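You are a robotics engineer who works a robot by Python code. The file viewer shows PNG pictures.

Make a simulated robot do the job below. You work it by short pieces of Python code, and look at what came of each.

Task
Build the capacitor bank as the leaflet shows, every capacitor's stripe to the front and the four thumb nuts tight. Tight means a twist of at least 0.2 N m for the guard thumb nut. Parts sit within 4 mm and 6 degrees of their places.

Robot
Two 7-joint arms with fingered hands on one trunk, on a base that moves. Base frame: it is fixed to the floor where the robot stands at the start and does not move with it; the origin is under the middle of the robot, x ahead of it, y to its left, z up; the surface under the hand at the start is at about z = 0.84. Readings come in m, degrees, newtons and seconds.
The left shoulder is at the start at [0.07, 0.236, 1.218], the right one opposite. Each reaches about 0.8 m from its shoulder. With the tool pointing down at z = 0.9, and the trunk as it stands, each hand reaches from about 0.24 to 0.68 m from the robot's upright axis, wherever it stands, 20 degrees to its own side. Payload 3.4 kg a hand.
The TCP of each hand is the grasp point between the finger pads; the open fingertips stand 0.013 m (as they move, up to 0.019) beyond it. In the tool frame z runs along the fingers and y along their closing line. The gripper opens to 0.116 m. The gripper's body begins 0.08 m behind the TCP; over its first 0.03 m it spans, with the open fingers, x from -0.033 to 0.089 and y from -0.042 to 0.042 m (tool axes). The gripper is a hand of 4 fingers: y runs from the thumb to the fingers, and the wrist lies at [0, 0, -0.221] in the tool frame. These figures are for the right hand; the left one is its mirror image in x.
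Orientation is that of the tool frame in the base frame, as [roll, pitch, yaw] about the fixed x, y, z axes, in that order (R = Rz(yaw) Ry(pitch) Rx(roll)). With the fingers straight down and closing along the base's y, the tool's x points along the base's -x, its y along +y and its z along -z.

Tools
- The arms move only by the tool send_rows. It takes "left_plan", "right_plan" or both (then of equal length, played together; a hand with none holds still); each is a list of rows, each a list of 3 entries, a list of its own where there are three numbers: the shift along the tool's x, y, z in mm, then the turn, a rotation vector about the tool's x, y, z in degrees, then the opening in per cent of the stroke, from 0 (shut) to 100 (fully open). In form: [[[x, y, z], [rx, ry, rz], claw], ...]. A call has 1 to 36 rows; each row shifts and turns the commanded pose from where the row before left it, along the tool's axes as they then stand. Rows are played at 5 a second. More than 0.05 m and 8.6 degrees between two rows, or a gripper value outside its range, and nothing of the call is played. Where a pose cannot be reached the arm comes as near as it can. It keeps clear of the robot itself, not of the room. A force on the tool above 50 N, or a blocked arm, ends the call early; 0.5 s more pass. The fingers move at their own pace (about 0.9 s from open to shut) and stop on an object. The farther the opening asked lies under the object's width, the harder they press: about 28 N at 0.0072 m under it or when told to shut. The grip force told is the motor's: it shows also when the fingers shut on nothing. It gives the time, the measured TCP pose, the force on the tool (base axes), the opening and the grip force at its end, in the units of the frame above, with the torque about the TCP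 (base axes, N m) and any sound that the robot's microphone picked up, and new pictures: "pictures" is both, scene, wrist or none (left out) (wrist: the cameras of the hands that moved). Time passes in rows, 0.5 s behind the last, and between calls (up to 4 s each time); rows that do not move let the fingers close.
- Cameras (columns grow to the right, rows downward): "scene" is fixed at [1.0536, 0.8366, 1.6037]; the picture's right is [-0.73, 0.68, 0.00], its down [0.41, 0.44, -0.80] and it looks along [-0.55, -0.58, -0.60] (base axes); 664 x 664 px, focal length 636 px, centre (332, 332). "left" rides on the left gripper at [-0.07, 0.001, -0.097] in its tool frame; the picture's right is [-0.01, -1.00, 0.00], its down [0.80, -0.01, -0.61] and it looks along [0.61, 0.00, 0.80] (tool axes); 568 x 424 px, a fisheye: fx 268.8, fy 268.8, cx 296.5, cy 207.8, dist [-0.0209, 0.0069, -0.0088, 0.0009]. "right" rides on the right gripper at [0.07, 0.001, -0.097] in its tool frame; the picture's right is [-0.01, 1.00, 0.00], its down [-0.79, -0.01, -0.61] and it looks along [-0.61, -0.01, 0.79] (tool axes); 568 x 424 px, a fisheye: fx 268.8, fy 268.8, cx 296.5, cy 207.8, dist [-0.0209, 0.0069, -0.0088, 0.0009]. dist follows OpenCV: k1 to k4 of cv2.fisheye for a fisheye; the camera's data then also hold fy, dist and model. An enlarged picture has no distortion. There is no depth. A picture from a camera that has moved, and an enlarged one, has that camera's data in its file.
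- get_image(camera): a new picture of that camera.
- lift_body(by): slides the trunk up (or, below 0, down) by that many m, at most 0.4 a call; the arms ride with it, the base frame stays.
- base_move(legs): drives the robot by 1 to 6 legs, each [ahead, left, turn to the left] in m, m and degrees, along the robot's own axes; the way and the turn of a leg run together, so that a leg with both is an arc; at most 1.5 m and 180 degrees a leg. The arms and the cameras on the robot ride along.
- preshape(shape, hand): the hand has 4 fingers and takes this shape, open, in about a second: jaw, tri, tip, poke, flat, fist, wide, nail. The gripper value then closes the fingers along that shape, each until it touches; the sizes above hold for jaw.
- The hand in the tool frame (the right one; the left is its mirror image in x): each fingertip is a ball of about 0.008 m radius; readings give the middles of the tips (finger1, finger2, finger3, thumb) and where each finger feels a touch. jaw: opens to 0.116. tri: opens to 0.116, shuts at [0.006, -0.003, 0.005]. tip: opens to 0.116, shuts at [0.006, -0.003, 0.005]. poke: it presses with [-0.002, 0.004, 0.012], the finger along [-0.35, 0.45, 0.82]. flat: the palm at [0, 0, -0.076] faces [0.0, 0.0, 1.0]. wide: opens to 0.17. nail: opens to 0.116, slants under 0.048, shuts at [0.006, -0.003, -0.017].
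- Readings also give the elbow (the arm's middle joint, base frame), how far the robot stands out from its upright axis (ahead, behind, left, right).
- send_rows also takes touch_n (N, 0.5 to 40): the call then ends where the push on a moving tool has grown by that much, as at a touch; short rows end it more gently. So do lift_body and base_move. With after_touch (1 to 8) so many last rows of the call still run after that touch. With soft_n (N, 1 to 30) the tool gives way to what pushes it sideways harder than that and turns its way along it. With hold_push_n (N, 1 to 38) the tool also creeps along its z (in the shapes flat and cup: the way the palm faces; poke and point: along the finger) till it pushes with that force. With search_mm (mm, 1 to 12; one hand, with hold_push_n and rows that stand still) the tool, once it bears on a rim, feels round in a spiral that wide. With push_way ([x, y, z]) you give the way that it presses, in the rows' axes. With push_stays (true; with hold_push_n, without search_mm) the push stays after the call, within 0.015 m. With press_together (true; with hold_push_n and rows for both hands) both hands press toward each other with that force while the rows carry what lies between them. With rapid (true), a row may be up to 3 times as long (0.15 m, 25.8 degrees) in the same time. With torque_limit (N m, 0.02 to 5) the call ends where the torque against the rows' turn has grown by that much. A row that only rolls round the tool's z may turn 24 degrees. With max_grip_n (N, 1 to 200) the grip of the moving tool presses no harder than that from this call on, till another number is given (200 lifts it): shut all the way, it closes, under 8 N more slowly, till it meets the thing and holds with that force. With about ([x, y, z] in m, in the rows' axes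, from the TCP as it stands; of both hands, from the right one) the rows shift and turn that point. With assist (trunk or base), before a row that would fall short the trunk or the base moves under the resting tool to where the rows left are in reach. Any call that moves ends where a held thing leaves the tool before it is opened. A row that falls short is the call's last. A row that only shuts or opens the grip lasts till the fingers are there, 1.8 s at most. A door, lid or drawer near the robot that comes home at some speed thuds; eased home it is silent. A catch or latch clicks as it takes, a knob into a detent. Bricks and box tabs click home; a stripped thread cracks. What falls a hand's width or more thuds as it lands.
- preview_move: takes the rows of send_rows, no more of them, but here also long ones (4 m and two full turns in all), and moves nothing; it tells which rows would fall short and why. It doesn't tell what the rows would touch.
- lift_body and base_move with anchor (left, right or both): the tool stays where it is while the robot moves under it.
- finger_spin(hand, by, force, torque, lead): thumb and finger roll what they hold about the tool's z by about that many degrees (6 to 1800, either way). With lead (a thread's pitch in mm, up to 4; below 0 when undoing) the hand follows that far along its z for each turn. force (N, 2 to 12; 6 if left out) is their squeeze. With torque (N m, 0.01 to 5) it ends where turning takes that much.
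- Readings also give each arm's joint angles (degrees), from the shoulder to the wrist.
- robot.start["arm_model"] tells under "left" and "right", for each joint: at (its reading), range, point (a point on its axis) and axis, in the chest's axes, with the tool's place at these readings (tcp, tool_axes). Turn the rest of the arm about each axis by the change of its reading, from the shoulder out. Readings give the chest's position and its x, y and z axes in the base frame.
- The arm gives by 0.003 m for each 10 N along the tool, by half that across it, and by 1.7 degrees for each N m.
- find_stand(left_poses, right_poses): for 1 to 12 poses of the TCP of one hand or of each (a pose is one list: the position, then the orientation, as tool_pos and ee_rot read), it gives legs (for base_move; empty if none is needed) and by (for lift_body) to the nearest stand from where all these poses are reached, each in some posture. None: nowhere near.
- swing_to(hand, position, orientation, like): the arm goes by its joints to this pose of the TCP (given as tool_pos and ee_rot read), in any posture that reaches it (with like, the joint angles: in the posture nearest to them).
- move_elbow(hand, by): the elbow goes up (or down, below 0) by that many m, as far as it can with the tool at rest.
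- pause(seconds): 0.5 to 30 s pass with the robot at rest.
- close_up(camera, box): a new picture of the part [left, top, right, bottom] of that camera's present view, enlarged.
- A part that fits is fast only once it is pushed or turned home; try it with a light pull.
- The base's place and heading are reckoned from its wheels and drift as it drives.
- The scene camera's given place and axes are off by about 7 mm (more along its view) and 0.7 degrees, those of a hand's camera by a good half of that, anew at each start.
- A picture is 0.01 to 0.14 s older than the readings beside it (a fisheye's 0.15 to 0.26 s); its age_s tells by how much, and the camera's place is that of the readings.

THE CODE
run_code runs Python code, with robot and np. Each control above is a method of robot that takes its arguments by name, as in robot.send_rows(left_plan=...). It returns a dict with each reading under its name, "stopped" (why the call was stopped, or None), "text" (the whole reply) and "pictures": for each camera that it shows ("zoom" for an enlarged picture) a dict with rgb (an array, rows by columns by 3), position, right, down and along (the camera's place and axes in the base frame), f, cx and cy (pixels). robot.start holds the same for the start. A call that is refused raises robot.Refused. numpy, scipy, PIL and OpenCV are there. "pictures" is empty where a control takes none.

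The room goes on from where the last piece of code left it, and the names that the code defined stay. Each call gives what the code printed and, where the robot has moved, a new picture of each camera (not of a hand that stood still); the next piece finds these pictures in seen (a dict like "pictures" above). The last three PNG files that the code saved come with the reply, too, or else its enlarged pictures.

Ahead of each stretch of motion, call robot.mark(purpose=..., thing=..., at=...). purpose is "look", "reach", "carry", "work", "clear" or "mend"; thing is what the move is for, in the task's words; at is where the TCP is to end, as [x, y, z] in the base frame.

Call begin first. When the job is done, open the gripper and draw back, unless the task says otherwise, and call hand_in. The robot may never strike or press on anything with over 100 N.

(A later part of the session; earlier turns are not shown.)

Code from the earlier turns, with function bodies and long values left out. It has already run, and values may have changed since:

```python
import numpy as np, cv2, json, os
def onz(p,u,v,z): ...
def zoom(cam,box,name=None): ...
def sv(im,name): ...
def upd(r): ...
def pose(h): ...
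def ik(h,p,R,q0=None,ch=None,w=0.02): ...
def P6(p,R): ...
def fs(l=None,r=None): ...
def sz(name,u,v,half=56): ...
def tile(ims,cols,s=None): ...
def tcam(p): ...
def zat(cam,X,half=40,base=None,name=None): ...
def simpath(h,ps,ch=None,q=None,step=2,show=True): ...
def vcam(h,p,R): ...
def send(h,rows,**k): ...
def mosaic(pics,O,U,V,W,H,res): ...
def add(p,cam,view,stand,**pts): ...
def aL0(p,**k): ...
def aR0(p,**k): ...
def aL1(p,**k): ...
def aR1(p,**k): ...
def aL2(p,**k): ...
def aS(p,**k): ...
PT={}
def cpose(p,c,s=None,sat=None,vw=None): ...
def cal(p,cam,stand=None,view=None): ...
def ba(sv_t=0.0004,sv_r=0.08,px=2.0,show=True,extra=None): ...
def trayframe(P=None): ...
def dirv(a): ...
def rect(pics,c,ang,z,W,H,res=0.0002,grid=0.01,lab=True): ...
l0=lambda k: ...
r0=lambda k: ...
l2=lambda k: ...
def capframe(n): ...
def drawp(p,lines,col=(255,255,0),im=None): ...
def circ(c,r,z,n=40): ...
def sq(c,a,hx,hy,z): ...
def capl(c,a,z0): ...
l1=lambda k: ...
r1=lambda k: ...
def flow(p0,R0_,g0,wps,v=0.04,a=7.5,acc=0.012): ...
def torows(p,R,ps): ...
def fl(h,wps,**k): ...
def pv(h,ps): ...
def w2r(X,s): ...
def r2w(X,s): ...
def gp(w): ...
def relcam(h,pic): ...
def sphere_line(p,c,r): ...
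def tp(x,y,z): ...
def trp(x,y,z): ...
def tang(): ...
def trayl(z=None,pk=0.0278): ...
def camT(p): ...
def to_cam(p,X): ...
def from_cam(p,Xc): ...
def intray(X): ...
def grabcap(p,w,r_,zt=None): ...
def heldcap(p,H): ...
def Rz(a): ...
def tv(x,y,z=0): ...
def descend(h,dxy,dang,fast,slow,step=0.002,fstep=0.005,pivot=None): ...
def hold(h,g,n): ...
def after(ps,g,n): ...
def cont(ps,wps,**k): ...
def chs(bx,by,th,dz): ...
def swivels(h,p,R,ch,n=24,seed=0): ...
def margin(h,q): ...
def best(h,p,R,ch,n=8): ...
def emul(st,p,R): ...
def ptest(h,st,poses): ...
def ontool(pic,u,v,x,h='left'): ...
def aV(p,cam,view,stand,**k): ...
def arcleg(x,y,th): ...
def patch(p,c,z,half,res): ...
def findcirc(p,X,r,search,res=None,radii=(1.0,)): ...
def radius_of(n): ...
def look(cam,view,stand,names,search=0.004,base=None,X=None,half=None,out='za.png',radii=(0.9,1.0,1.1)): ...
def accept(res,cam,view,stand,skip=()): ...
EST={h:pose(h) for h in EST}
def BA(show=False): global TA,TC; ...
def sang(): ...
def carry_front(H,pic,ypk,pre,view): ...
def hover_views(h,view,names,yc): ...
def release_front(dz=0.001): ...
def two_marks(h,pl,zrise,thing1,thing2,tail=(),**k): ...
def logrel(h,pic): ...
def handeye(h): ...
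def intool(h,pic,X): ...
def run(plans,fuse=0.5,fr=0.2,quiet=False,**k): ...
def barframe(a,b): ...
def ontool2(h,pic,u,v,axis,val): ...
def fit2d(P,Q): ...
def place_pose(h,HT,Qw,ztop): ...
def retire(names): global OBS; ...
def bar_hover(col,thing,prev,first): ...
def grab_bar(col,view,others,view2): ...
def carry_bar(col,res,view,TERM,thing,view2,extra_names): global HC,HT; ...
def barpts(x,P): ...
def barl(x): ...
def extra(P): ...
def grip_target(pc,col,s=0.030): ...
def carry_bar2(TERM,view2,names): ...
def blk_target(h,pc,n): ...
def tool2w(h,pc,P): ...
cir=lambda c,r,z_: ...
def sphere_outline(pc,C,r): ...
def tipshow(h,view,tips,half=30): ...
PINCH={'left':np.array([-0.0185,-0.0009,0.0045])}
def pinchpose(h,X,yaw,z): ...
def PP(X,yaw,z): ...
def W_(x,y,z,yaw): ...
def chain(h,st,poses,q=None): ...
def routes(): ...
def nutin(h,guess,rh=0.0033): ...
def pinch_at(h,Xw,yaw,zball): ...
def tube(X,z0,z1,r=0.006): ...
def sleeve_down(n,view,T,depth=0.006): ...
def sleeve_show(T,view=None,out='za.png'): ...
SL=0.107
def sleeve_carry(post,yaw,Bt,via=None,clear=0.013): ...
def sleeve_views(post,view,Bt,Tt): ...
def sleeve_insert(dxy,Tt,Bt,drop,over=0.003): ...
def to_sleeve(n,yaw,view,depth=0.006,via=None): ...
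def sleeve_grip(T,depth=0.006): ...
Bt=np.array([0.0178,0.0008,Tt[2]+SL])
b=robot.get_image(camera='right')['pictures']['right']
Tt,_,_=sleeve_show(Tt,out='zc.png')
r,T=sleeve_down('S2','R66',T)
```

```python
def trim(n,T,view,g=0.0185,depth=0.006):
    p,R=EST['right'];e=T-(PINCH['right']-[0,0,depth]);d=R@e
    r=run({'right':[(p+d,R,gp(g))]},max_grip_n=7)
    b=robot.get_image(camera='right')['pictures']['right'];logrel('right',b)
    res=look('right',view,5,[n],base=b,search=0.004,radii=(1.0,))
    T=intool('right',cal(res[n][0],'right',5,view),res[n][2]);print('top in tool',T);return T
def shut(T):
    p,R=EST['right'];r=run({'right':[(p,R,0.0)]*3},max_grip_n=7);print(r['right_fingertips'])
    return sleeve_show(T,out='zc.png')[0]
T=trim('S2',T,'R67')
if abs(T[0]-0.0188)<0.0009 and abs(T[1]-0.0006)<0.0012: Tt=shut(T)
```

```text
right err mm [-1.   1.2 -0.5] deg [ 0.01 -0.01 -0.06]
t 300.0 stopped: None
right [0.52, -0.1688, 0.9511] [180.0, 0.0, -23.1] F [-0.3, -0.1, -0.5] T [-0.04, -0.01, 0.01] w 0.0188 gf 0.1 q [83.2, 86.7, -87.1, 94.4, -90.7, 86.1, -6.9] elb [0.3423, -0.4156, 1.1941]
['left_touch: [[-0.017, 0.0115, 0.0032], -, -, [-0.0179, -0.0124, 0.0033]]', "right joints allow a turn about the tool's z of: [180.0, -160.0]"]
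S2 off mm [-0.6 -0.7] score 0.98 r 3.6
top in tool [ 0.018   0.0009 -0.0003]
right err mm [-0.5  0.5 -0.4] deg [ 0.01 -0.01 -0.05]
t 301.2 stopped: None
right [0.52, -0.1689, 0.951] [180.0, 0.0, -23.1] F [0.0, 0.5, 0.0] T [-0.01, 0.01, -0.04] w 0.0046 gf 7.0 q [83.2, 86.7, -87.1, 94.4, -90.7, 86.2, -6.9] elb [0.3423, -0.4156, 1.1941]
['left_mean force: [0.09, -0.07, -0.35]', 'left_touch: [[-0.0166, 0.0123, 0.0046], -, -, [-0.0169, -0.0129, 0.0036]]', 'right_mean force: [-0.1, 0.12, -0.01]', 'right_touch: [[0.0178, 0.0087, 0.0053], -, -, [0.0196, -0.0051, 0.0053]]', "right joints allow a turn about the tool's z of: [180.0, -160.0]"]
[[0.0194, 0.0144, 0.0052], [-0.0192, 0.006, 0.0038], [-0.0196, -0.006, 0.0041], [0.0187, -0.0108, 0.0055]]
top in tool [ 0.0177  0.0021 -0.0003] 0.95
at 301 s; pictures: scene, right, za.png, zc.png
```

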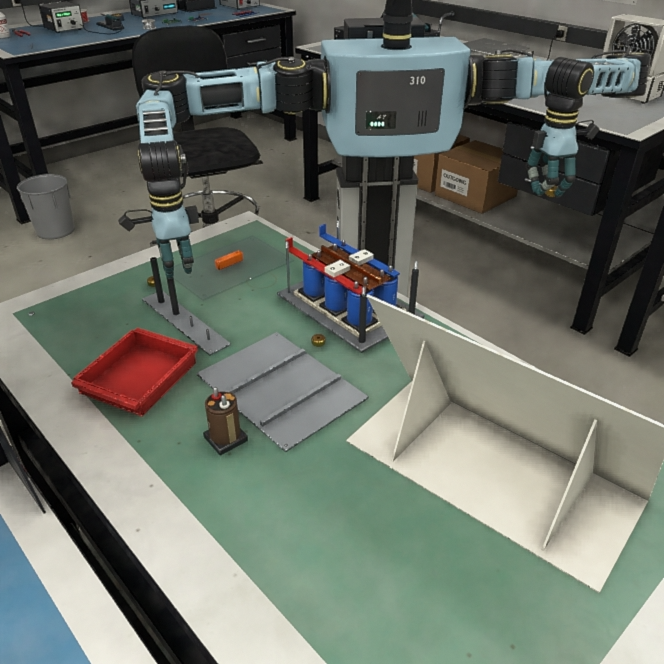

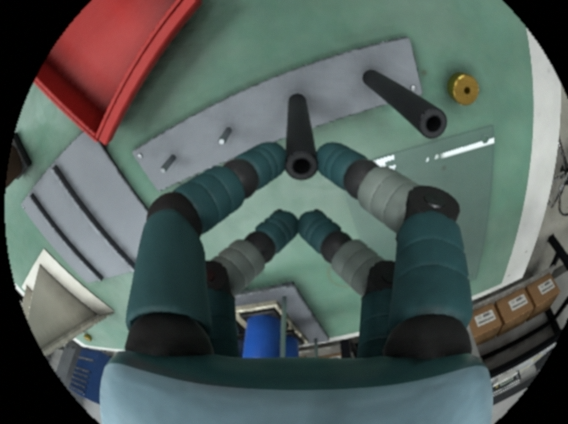

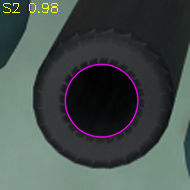

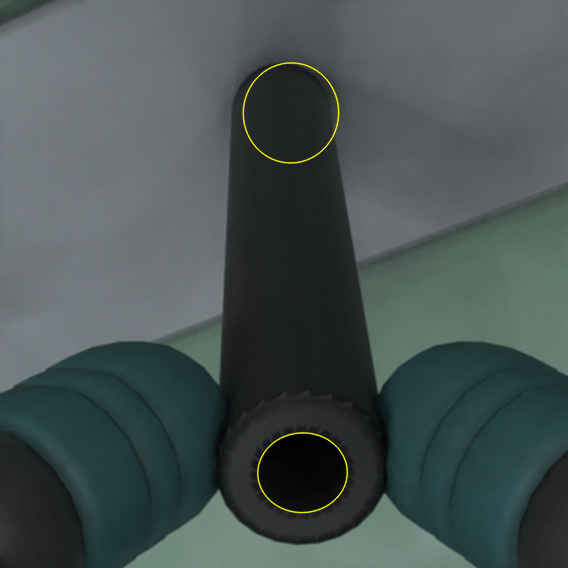

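```python
retire(['S2']);Tt=np.array([0.0184,0.0021,-0.0015]);Bt=np.array([0.0184,0.0009,Tt[2]+SL])
r=sleeve_carry('PFR',-23,Bt)
b=robot.get_image(camera='right')['pictures']['right'];logrel('right',b)
Tt,_,_=sleeve_show(Tt,out='zc.png')
res=look('right','R68',5,['FRr','FRw','BRw','FLw','FLr','PFL'],base=b,radii=(1.0,1.1),out='zb.png')
zc,sc,B=sleeve_views('PFR','R68',Bt,Tt)
```

```text
21 rows; every row is in reach
right err mm [ 0.  -0.1  1. ] deg [-0.04 -0.09 -0.1 ]
t 306.1 stopped: None
right [0.165, -0.0499, 1.0971] [180.0, -0.1, -23.1] F [0.5, 0.4, -0.2] T [0.01, 0.01, 0.03] w 0.0042 gf 7.7 q [106.9, 52.8, -78.7, 135.6, -64.9, 99.6, 71.3] elb [0.3678, -0.2707, 1.2581]
['left_touch: [[-0.0173, 0.0113, 0.0035], -, -, [-0.0168, -0.0131, 0.0042]]', 'right_touch: [[0.0183, 0.0081, 0.0053], -, -, [0.0188, -0.005, 0.0053]]', "right joints allow a turn about the tool's z of: [110.0, -250.0]"]
top in tool [ 0.0182  0.0022 -0.0015] 1.01
FRr off mm [-0.5 -1.4] score 1.22 r 2.0
FRw off mm [-0.4 -1.4] score 1.19 r 2.0
BRw off mm [-0.6 -1.4] score 1.39 r 2.0
FLw off mm [-0.7 -1.8] score 0.97 r 2.0
FLr off mm [-0.6 -1.9] score 1.01 r 2.0
PFL off mm [-0.3 -2. ] score 0.76 r 2.0
B [ 0.1795 -0.0571  0.9913] post [ 0.1791 -0.0556  0.9776]
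at 306 s; pictures: scene, right, zc.png, zb.png, za.png
```

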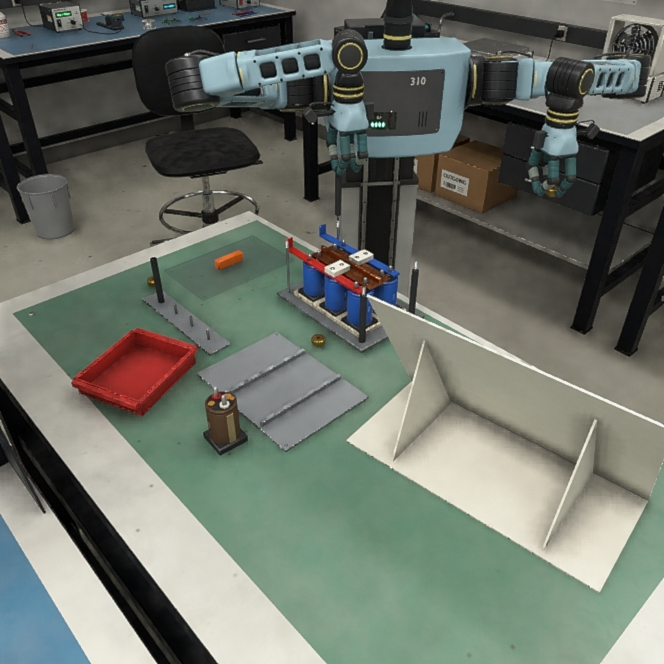

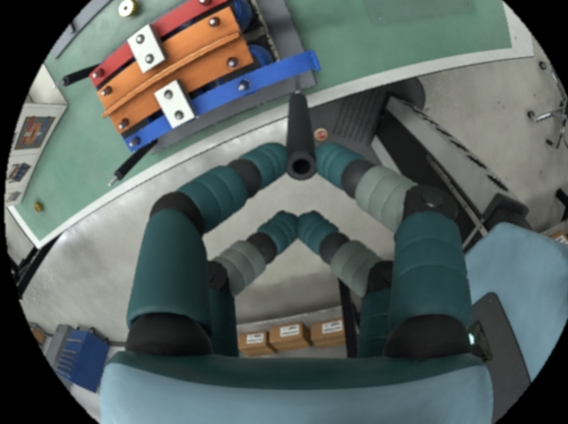

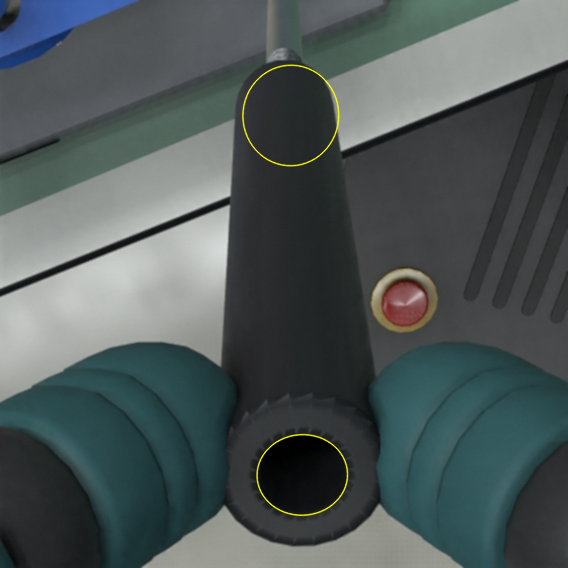

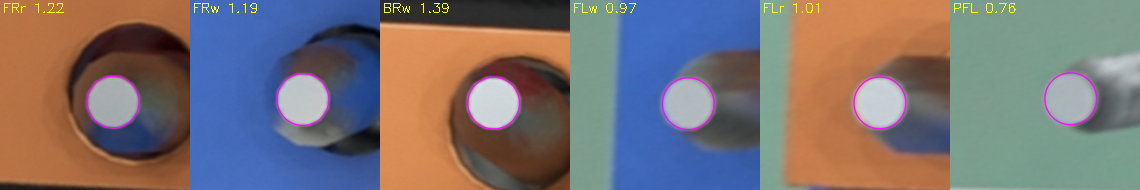

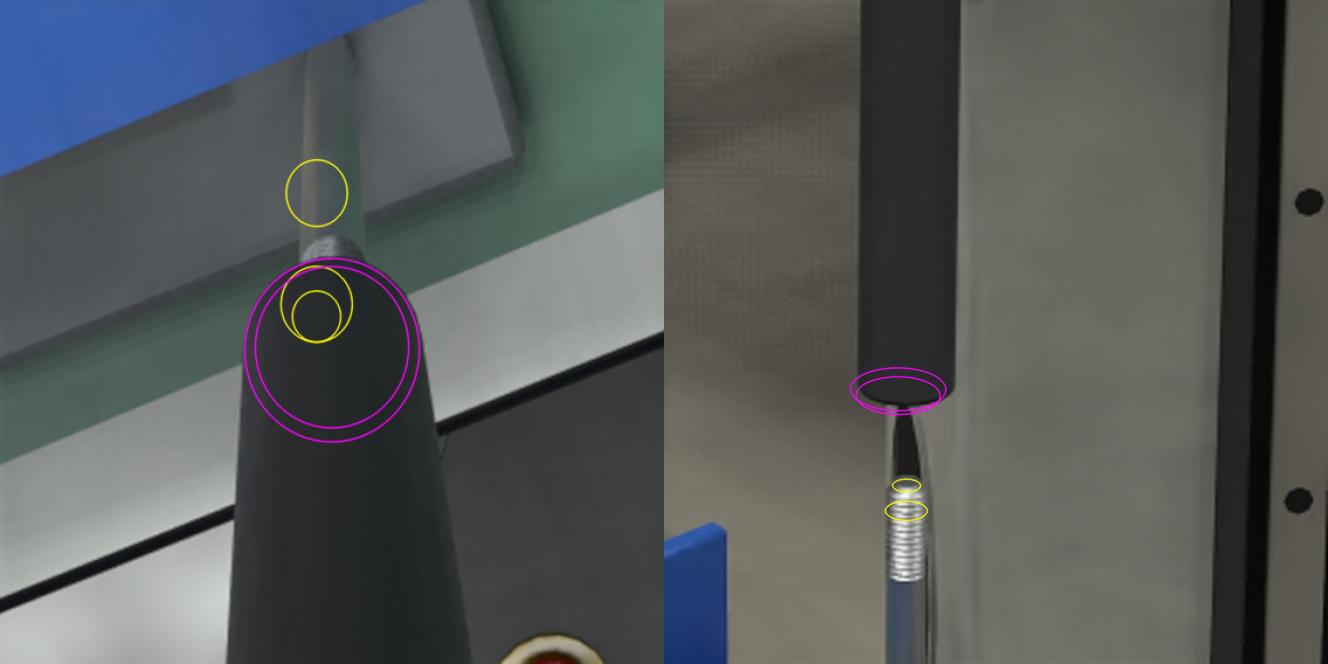

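```python
k=zc['rgb'].shape[0]/664
E=[onz(zc,u*k,v*k,0.945)+[0.0005,0.0014,0] for u,v in [(0,175),(425,0)]];print([intray(e).round(4) for e in E],intray(PT['PFR']))
gap=intray(E[0])[0]-intray(PT['PFR'])[0];print('gap',gap)
if gap>0.011:
    r=sleeve_insert([0.0,0.0],Tt,np.array([0.0184,0.0010,Tt[2]+SL]),0.139)
    z=zoom('right',[213,75,383,245],'za.png')
```

```text
[array([-0.0554, -0.0875,  0.945 ]), array([-0.0552, -0.1289,  0.945 ])] [-0.07   -0.1149  0.9776]
gap 0.01464542466145314
tilt fix deg [-0.48  0.45  0.  ]
33 rows
right err mm [0.1 1.1 0. ] deg [-0.03 -0.11  0.02]
t 313.5 stopped: stopped in row 33 (right hand): the force on the tool changed by as much as was asked; the commanded pose now lies on the row's line, as far along as the tool got
right [0.1659, -0.0479, 0.9571] [179.4, 0.1, -23.0] F [1.2, -0.8, 1.4] T [0.0, -0.01, 0.01] w 0.0049 gf 7.4 q [92.4, 54.3, -96.6, 140.9, -92.2, 86.1, 72.0] elb [0.3739, -0.2697, 1.1987]
['left_touch: [[-0.0172, 0.012, 0.0036], -, -, [-0.0172, -0.0139, 0.0035]]', 'right_touch: [[0.0188, 0.0081, 0.003], -, -, [0.0193, -0.0065, 0.0049]]', "right joints allow a turn about the tool's z of: [100.0, -240.0]"]
at 314 s; pictures: scene, right, za.png
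```

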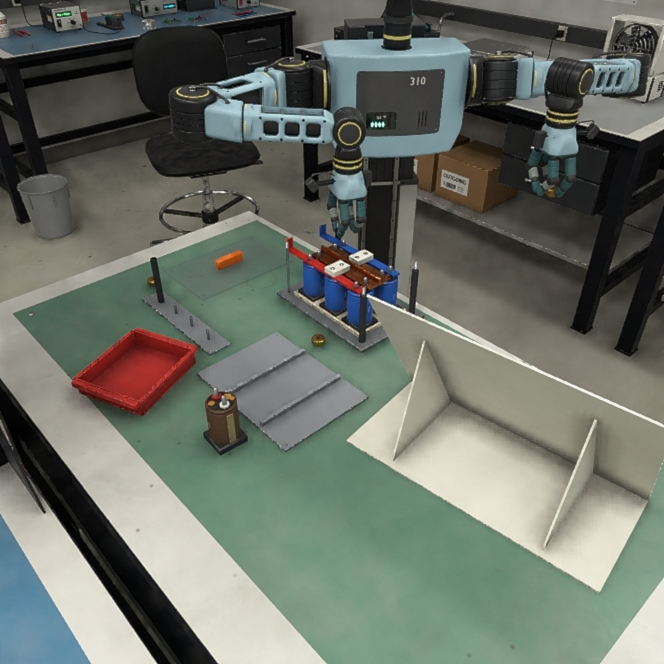

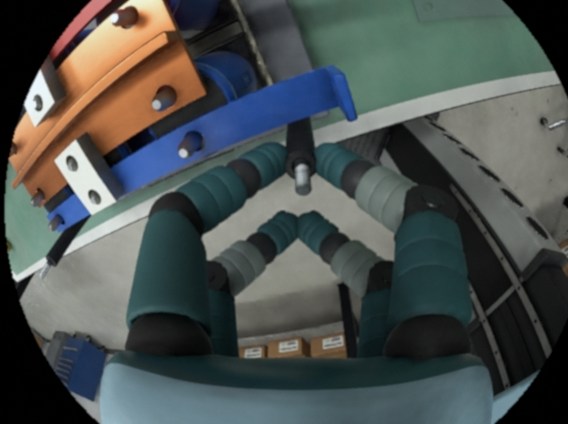

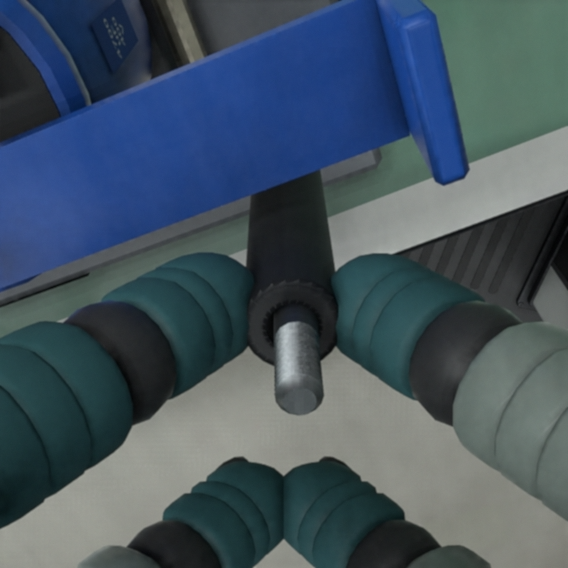

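```python
T=to_sleeve('S1',-85,'R69')
r,T=sleeve_down('S1','R70',T+[0.0008,0,0])
```

```text
19 rows; every row is in reach
right err mm [-0.2 -0.2 -1.7] deg [0.08 0.21 0.2 ]
t 320.3 stopped: None
right [0.5325, -0.2182, 0.9775] [179.8, 0.1, -84.8] F [0.3, 0.0, -1.0] T [-0.01, -0.01, 0.0] w 0.0266 gf 0.1 q [86.3, 93.3, -86.2, 93.8, -89.6, 89.9, 47.5] elb [0.3262, -0.4447, 1.1997]
['left_touch: [[-0.018, 0.0126, 0.0045], -, -, [-0.0173, -0.0138, 0.004]]', "right joints allow a turn about the tool's z of: [120.0, -220.0]"]
S1 off mm [-0.3  0.5] score 0.98 r 3.6
[0.0163 0.0018 0.0249]
right err mm [ 1.1 -0.7 -1.6] deg [0.07 0.17 0.26]
t 322.1 stopped: None
right [0.5324, -0.2173, 0.9504] [179.8, 0.1, -84.7] F [0.9, -1.0, -0.2] T [-0.04, 0.01, 0.02] w 0.0216 gf 0.0 q [83.6, 93.0, -88.1, 93.9, -89.8, 85.4, 47.9] elb [0.3252, -0.4454, 1.1956]
['left_touch: [[-0.0173, 0.0126, 0.004], -, -, [-0.0168, -0.0143, 0.0033]]', "right joints allow a turn about the tool's z of: [120.0, -220.0]"]
S1 off mm [ 1.1 -0.6] score 0.97 r 3.6
top in tool [ 0.0201 -0.0003 -0.0018]
at 322 s; pictures: scene, right, za.png
```

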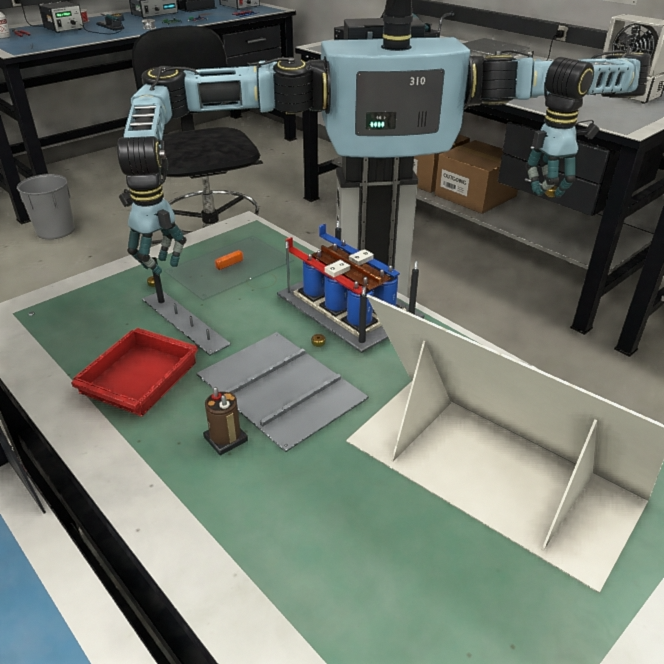

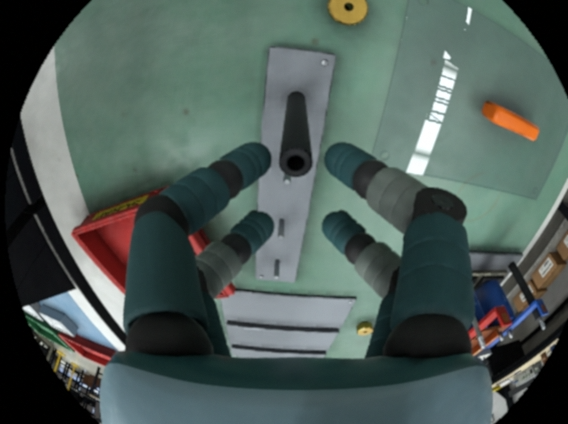

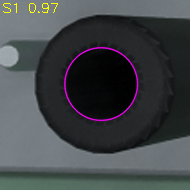

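```python
b70=robot.get_image(camera='right')['pictures']['right']
res=look('right','R70',5,['S1','nutC','nutB','GFL','GFR'],base=b70,radii=(1.0,1.1),out='zb.png');res70=res
zH70=zoom('right',[470,80,550,160]);zG70=zoom('right',[370,0,568,198])
T=trim('S1',T,'R71',depth=0.0055)
if abs(T[0]-0.0188)<0.001 and abs(T[1]-0.0006)<0.0012: Tt=shut(T)
sv(tile([zH70,zG70],2),'za.png')
```

```text
S1 off mm [ 1.1 -0.6] score 0.97 r 3.6
nutC off mm [ 0.6 -0.3] score 1.41 r 3.3
nutB off mm [1.2 1.3] score 1.23 r 3.0
GFL off mm [ 2.4 -1.8] score 0.4 r 4.0
GFR out of view
right err mm [-0.5  1.4 -0.8] deg [0.05 0.13 0.21]
t 322.7 stopped: None
right [0.5323, -0.2168, 0.9512] [179.8, 0.1, -84.7] F [0.0, 0.2, 0.0] T [-0.01, 0.0, 0.02] w 0.0188 gf 0.0 q [83.6, 93.0, -88.1, 93.7, -89.7, 85.3, 47.7] elb [0.3252, -0.4454, 1.1956]
['left_touch: [[-0.0169, 0.0117, 0.0037], -, -, [-0.0168, -0.0143, 0.0047]]', "right joints allow a turn about the tool's z of: [120.0, -220.0]"]
S1 off mm [ 0.1 -0.4] score 1.0 r 3.6
top in tool [ 0.0191  0.0003 -0.001 ]
right err mm [0.1 0.4 0. ] deg [0.04 0.11 0.17]
t 324.2 stopped: None
right [0.5327, -0.2171, 0.9516] [179.8, 0.1, -84.7] F [-0.9, -0.2, -0.4] T [0.02, 0.01, 0.01] w 0.0062 gf 6.5 q [83.6, 93.0, -88.0, 93.6, -89.7, 85.4, 47.6] elb [0.3252, -0.4454, 1.1956]
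['left_mean force: [0.06, 0.05, -0.02]', 'left_touch: [[-0.0173, 0.0121, 0.0047], -, -, [-0.0173, -0.0138, 0.0038]]', 'right_mean force: [0.14, -0.01, 0.0]', 'right_touch: [[0.0185, 0.0072, 0.0051], -, -, [0.0182, -0.0061, 0.005]]', "right joints allow a turn about the tool's z of: [120.0, -220.0]"]
[[0.019, 0.0134, 0.0055], [-0.0197, 0.0055, 0.003], [-0.019, -0.0062, 0.0034], [0.0186, -0.0121, 0.0041]]
top in tool [ 0.019   0.0013 -0.001 ] 0.97
at 324 s; pictures: scene, right, zb.png, zc.png, za.png
```

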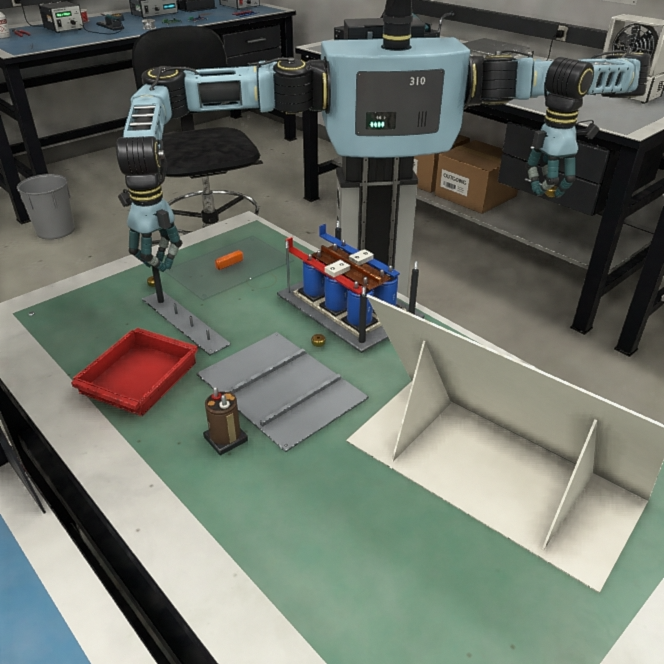

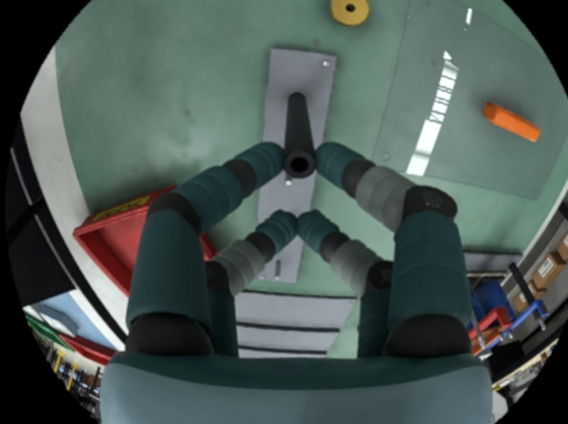

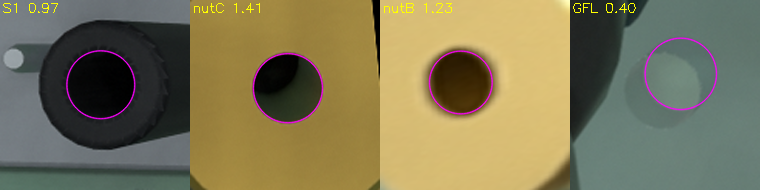

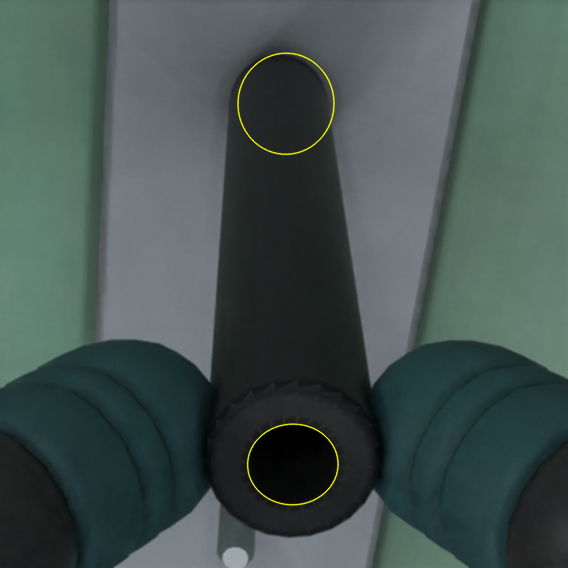

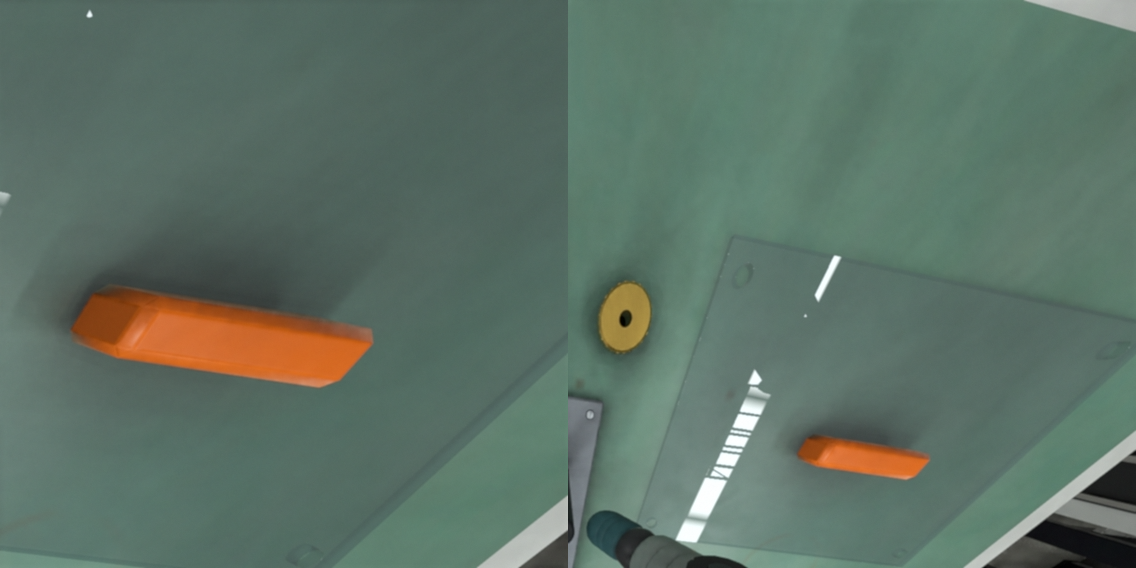

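```python
accept(res70,'right','R70',5,skip=('GFL',));retire(['S1']);Bt=np.array([0.0191,0.0005,Tt[2]+SL])
pe,Re=pinch_at('right',PT['PBR'],-147,0.953);print(ik('right',pe,Re,np.array([83,67,-88,123,-94,87,160.]))[0].round())
r=sleeve_carry('PBR',-147,Bt)
b=robot.get_image(camera='right')['pictures']['right'];logrel('right',b)
Tt,_,_=sleeve_show(Tt,out='zc.png')
res=look('right','R72',5,['BRr','BRw','FRr','FRw','PFR','nutB'],base=b,radii=(1.0,1.1),out='zb.png')
zc,sc,B=sleeve_views('PBR','R72',Bt,Tt)
```

```text
[ 84.  73. -87. 121. -93.  88. 158.]
20 rows; every row is in reach
right err mm [ 0.9 -0.1  0.7] deg [ 0.14 -0.03  0.  ]
t 329.2 stopped: None
right [0.3385, -0.0562, 1.0974] [179.9, 0.1, -147.0] F [-0.2, 0.3, 0.3] T [-0.03, 0.02, -0.01] w 0.0056 gf 6.8 q [96.2, 70.0, -74.3, 117.4, -77.9, 107.8, 158.8] elb [0.3661, -0.3458, 1.22]
['left_touch: [[-0.0174, 0.0128, 0.0039], -, -, [-0.0168, -0.0142, 0.0041]]', 'right_touch: [[0.0182, 0.007, 0.0035], -, -, [0.0189, -0.0077, 0.0051]]', "right joints allow a turn about the tool's z of: [10.0, -330.0]"]
top in tool [ 0.0186  0.0011 -0.001 ] 1.06
BRr off mm [ 0.7 -0.5] score 1.33 r 2.0
BRw off mm [ 0.6 -0.5] score 1.25 r 2.0
FRr off mm [ 0.6 -0.3] score 1.26 r 2.0
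FRw off mm [ 0.6 -0.3] score 1.3 r 2.0
PFR out of view
nutB off mm [-0.9 -2.9] score 0.14 r 3.3
B [ 0.3196 -0.064   0.9918] post [ 0.319  -0.0624  0.9777]
at 329 s; pictures: scene, right, zc.png, zb.png, za.png
```

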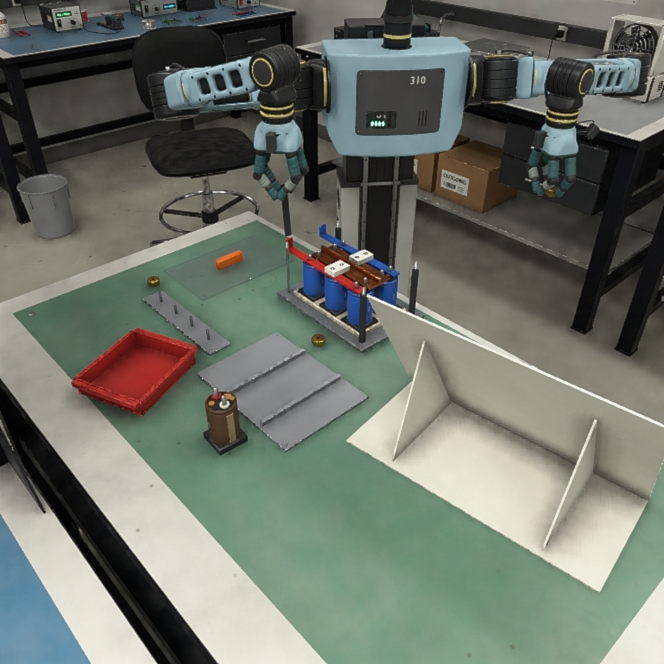

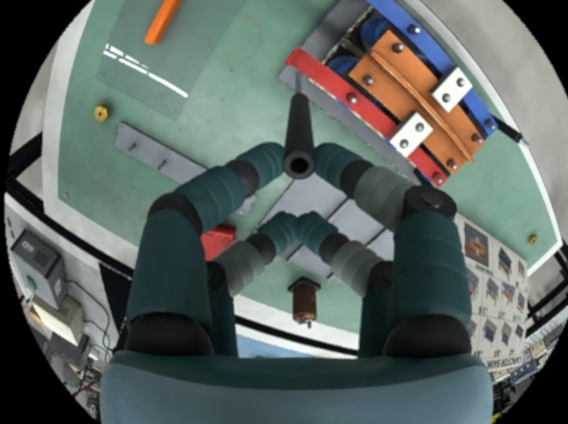

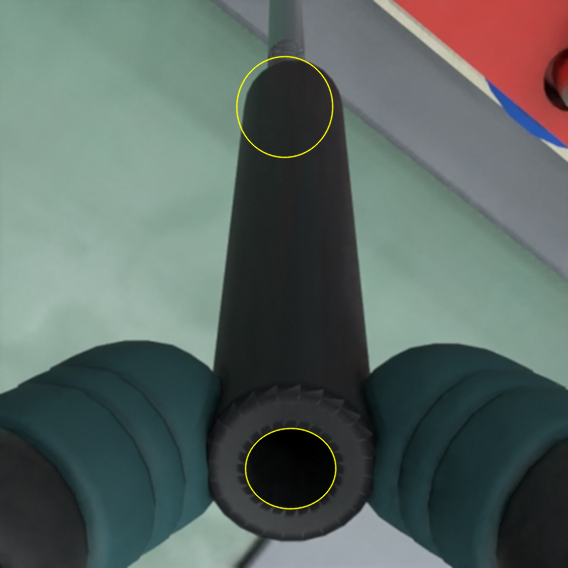

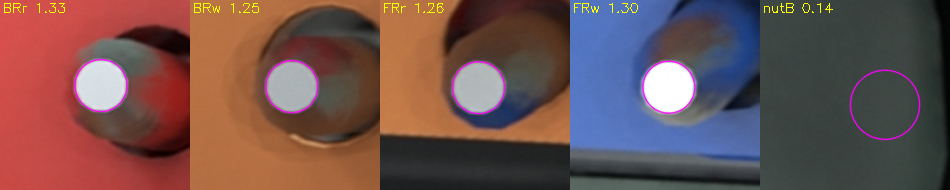

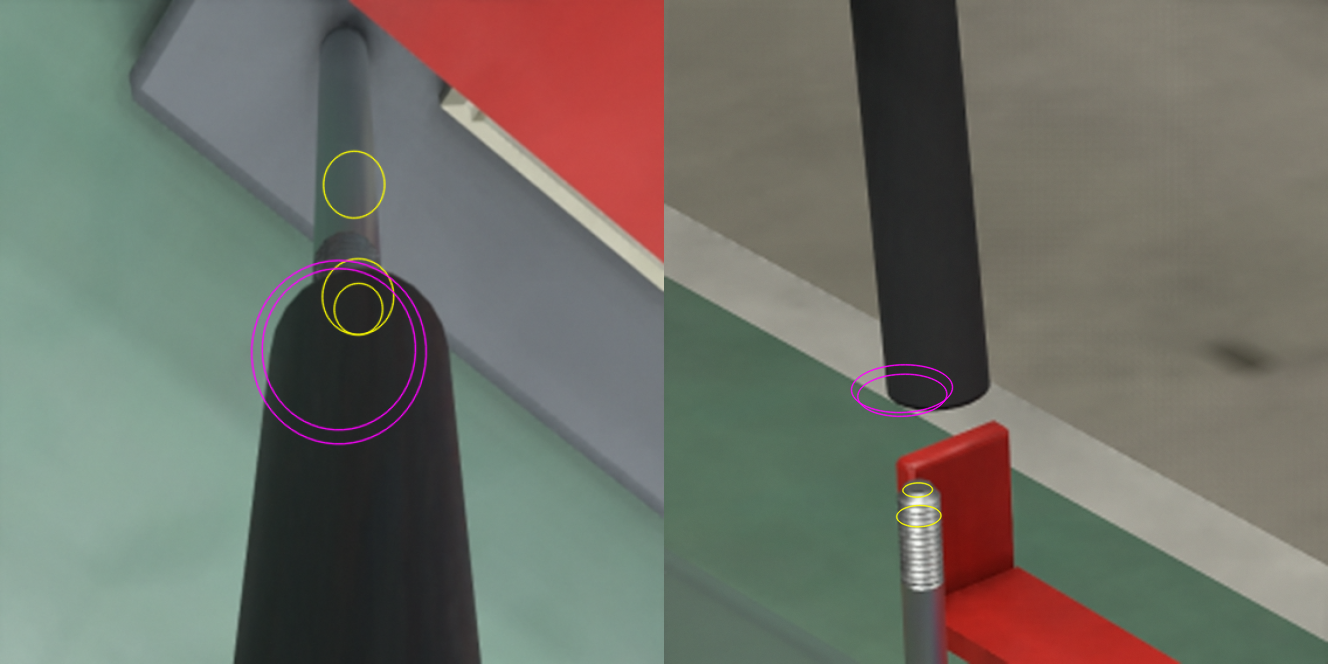

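```python
r=upd(robot.pause(seconds=0.5));print(r['right_fingertips'],r['right_tool_pos'])
b=robot.get_image(camera='right')['pictures']['right']
Tt,_,_=sleeve_show(Tt,out='zc.png')
zc,sc,B=sleeve_views('PBR','R72',Bt,Tt)
```

```text
[[0.018, 0.0126, 0.0037], [-0.0187, 0.0061, 0.0032], [-0.019, -0.0062, 0.0034], [0.0186, -0.0124, 0.0048]] [0.3387, -0.0564, 1.0973]
top in tool [ 0.0186  0.0005 -0.001 ] 1.06
B [ 0.3199 -0.0642  0.9916] post [ 0.319  -0.0624  0.9777]
at 330 s; pictures: scene, zc.png, za.png
```

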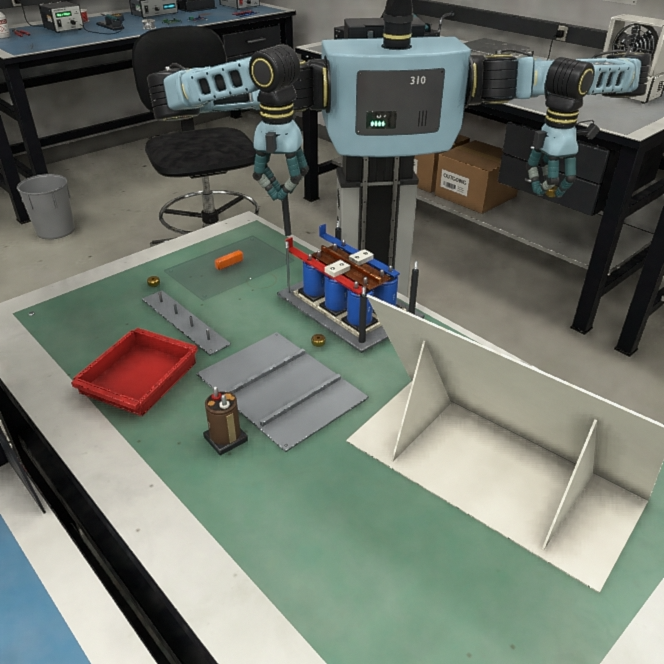

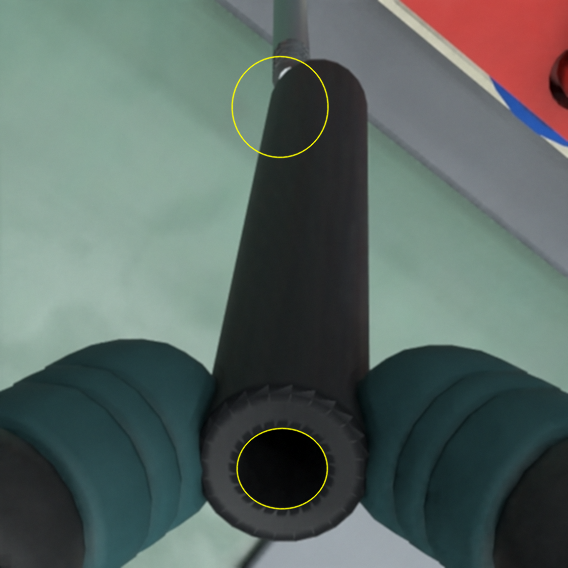

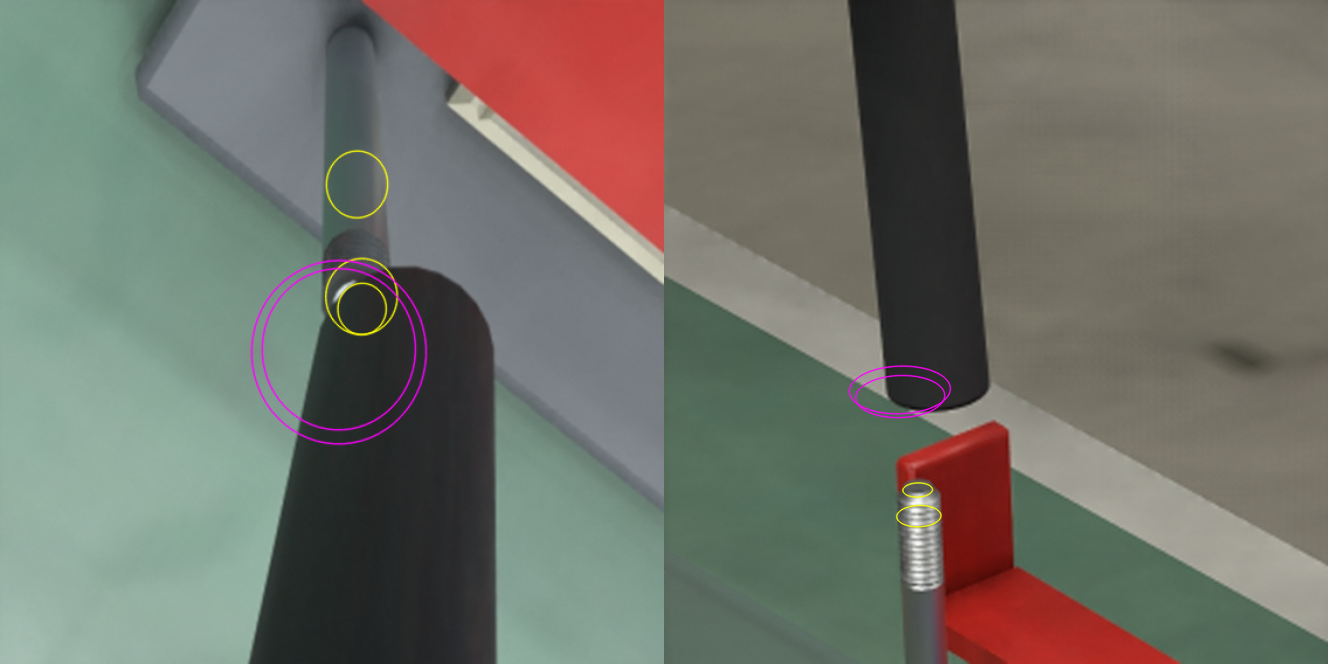

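```python
r=sleeve_insert([0.0019,-0.0029],np.array([0.0186,0.0015,-0.001]),np.array([0.0185,0.0057,-0.001+SL]),0.139)
z=zoom('right',[213,75,383,245],'za.png')
```

```text
tilt fix deg [-2.05 -1.15 -0.  ]
33 rows
right err mm [-0.2  0.6  0. ] deg [-0.01  0.07  0.  ]
t 337.2 stopped: stopped in row 33 (right hand): the force on the tool changed by as much as was asked; the commanded pose now lies on the row's line, as far along as the tool got
right [0.338, -0.0548, 0.9568] [-177.7, -0.2, -147.0] F [0.1, 0.1, 1.6] T [0.0, 0.0, 0.03] w 0.0051 gf 7.0 q [80.3, 71.8, -83.4, 121.6, -94.7, 91.5, 158.9] elb [0.3668, -0.3517, 1.1833]
['left_touch: [[-0.0167, 0.0125, 0.0049], -, -, [-0.0168, -0.0129, 0.0044]]', 'right_touch: [[0.0178, 0.0067, 0.0052], -, -, [0.0194, -0.0061, 0.0044]]', "right joints allow a turn about the tool's z of: [10.0, -330.0]"]
at 337 s; pictures: scene, right, za.png
```

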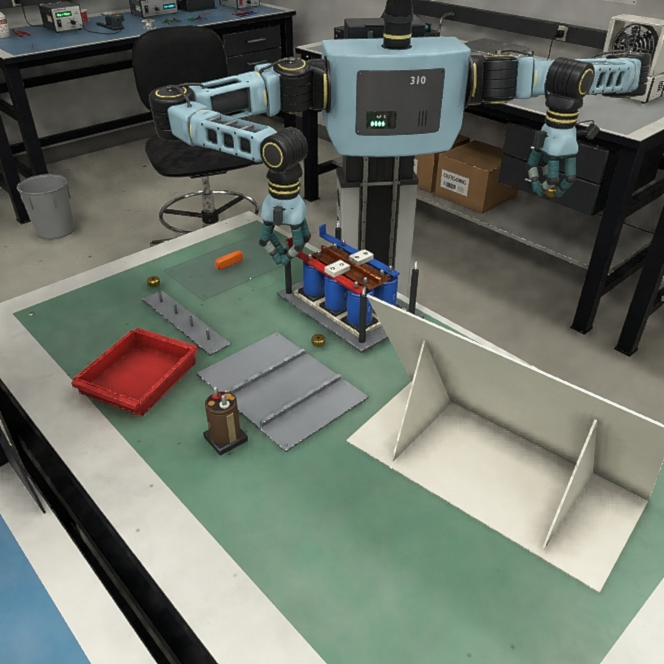

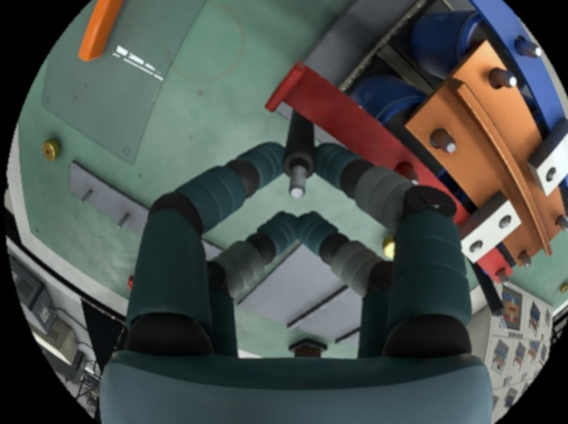

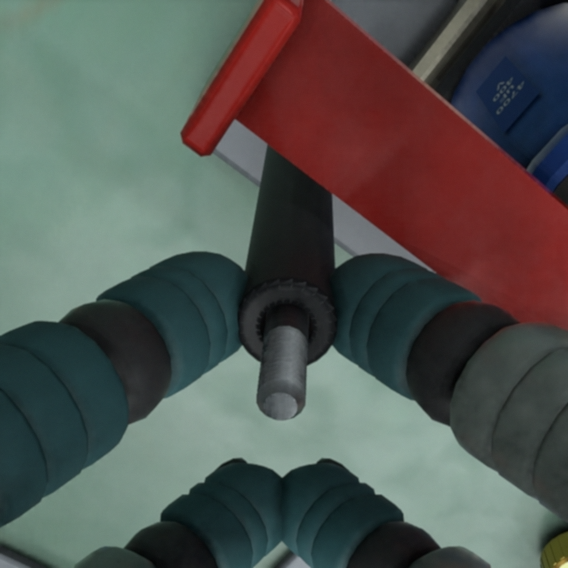

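```python
PT['GNL']=PT['GFL']+PT['GNR']-PT['GFR'];GC=(PT['GFL']+PT['GNR'])/2;e=PT['GFR']-PT['GNR'];GA=np.degrees(np.arctan2(e[1],e[0]));print(GC,GA,np.linalg.norm(e),np.linalg.norm(PT['GFL']-PT['GFR']))
def box(c,a,L,W,z0,z1):
    P=[c*[1,1,0]+dirv(a)*sx*L/2+dirv(a+90)*sy*W/2 for sx,sy in[(1,1),(1,-1),(-1,-1),(-1,1),(1,1)]]
    return [[p+[0,0,z] for p in P] for z in(z0,z1)]+[[p+[0,0,z0],p+[0,0,z1]] for p in P[:4]]
s=zat('scene',GC+[0,0,0.01],25);sc=cal(s,'scene',0,'S')
b=robot.get_image(camera='right')['pictures']['right'];z=zoom('right',[50,0,150,100]);zc=cal(z,'right',5,'R73')
L=box(GC,GA,0.066,0.016,0.844,0.866)
sv(tile([drawp(sc,L),drawp(cal(zH70,'right',5,'R70'),L),drawp(zc,L)],3,600),'za.png')
```

```text
[ 0.3342 -0.2569  0.8442] -1.7414589968942429 0.2297682983888001 0.13992144338219806
at 337 s; pictures: za.png
```

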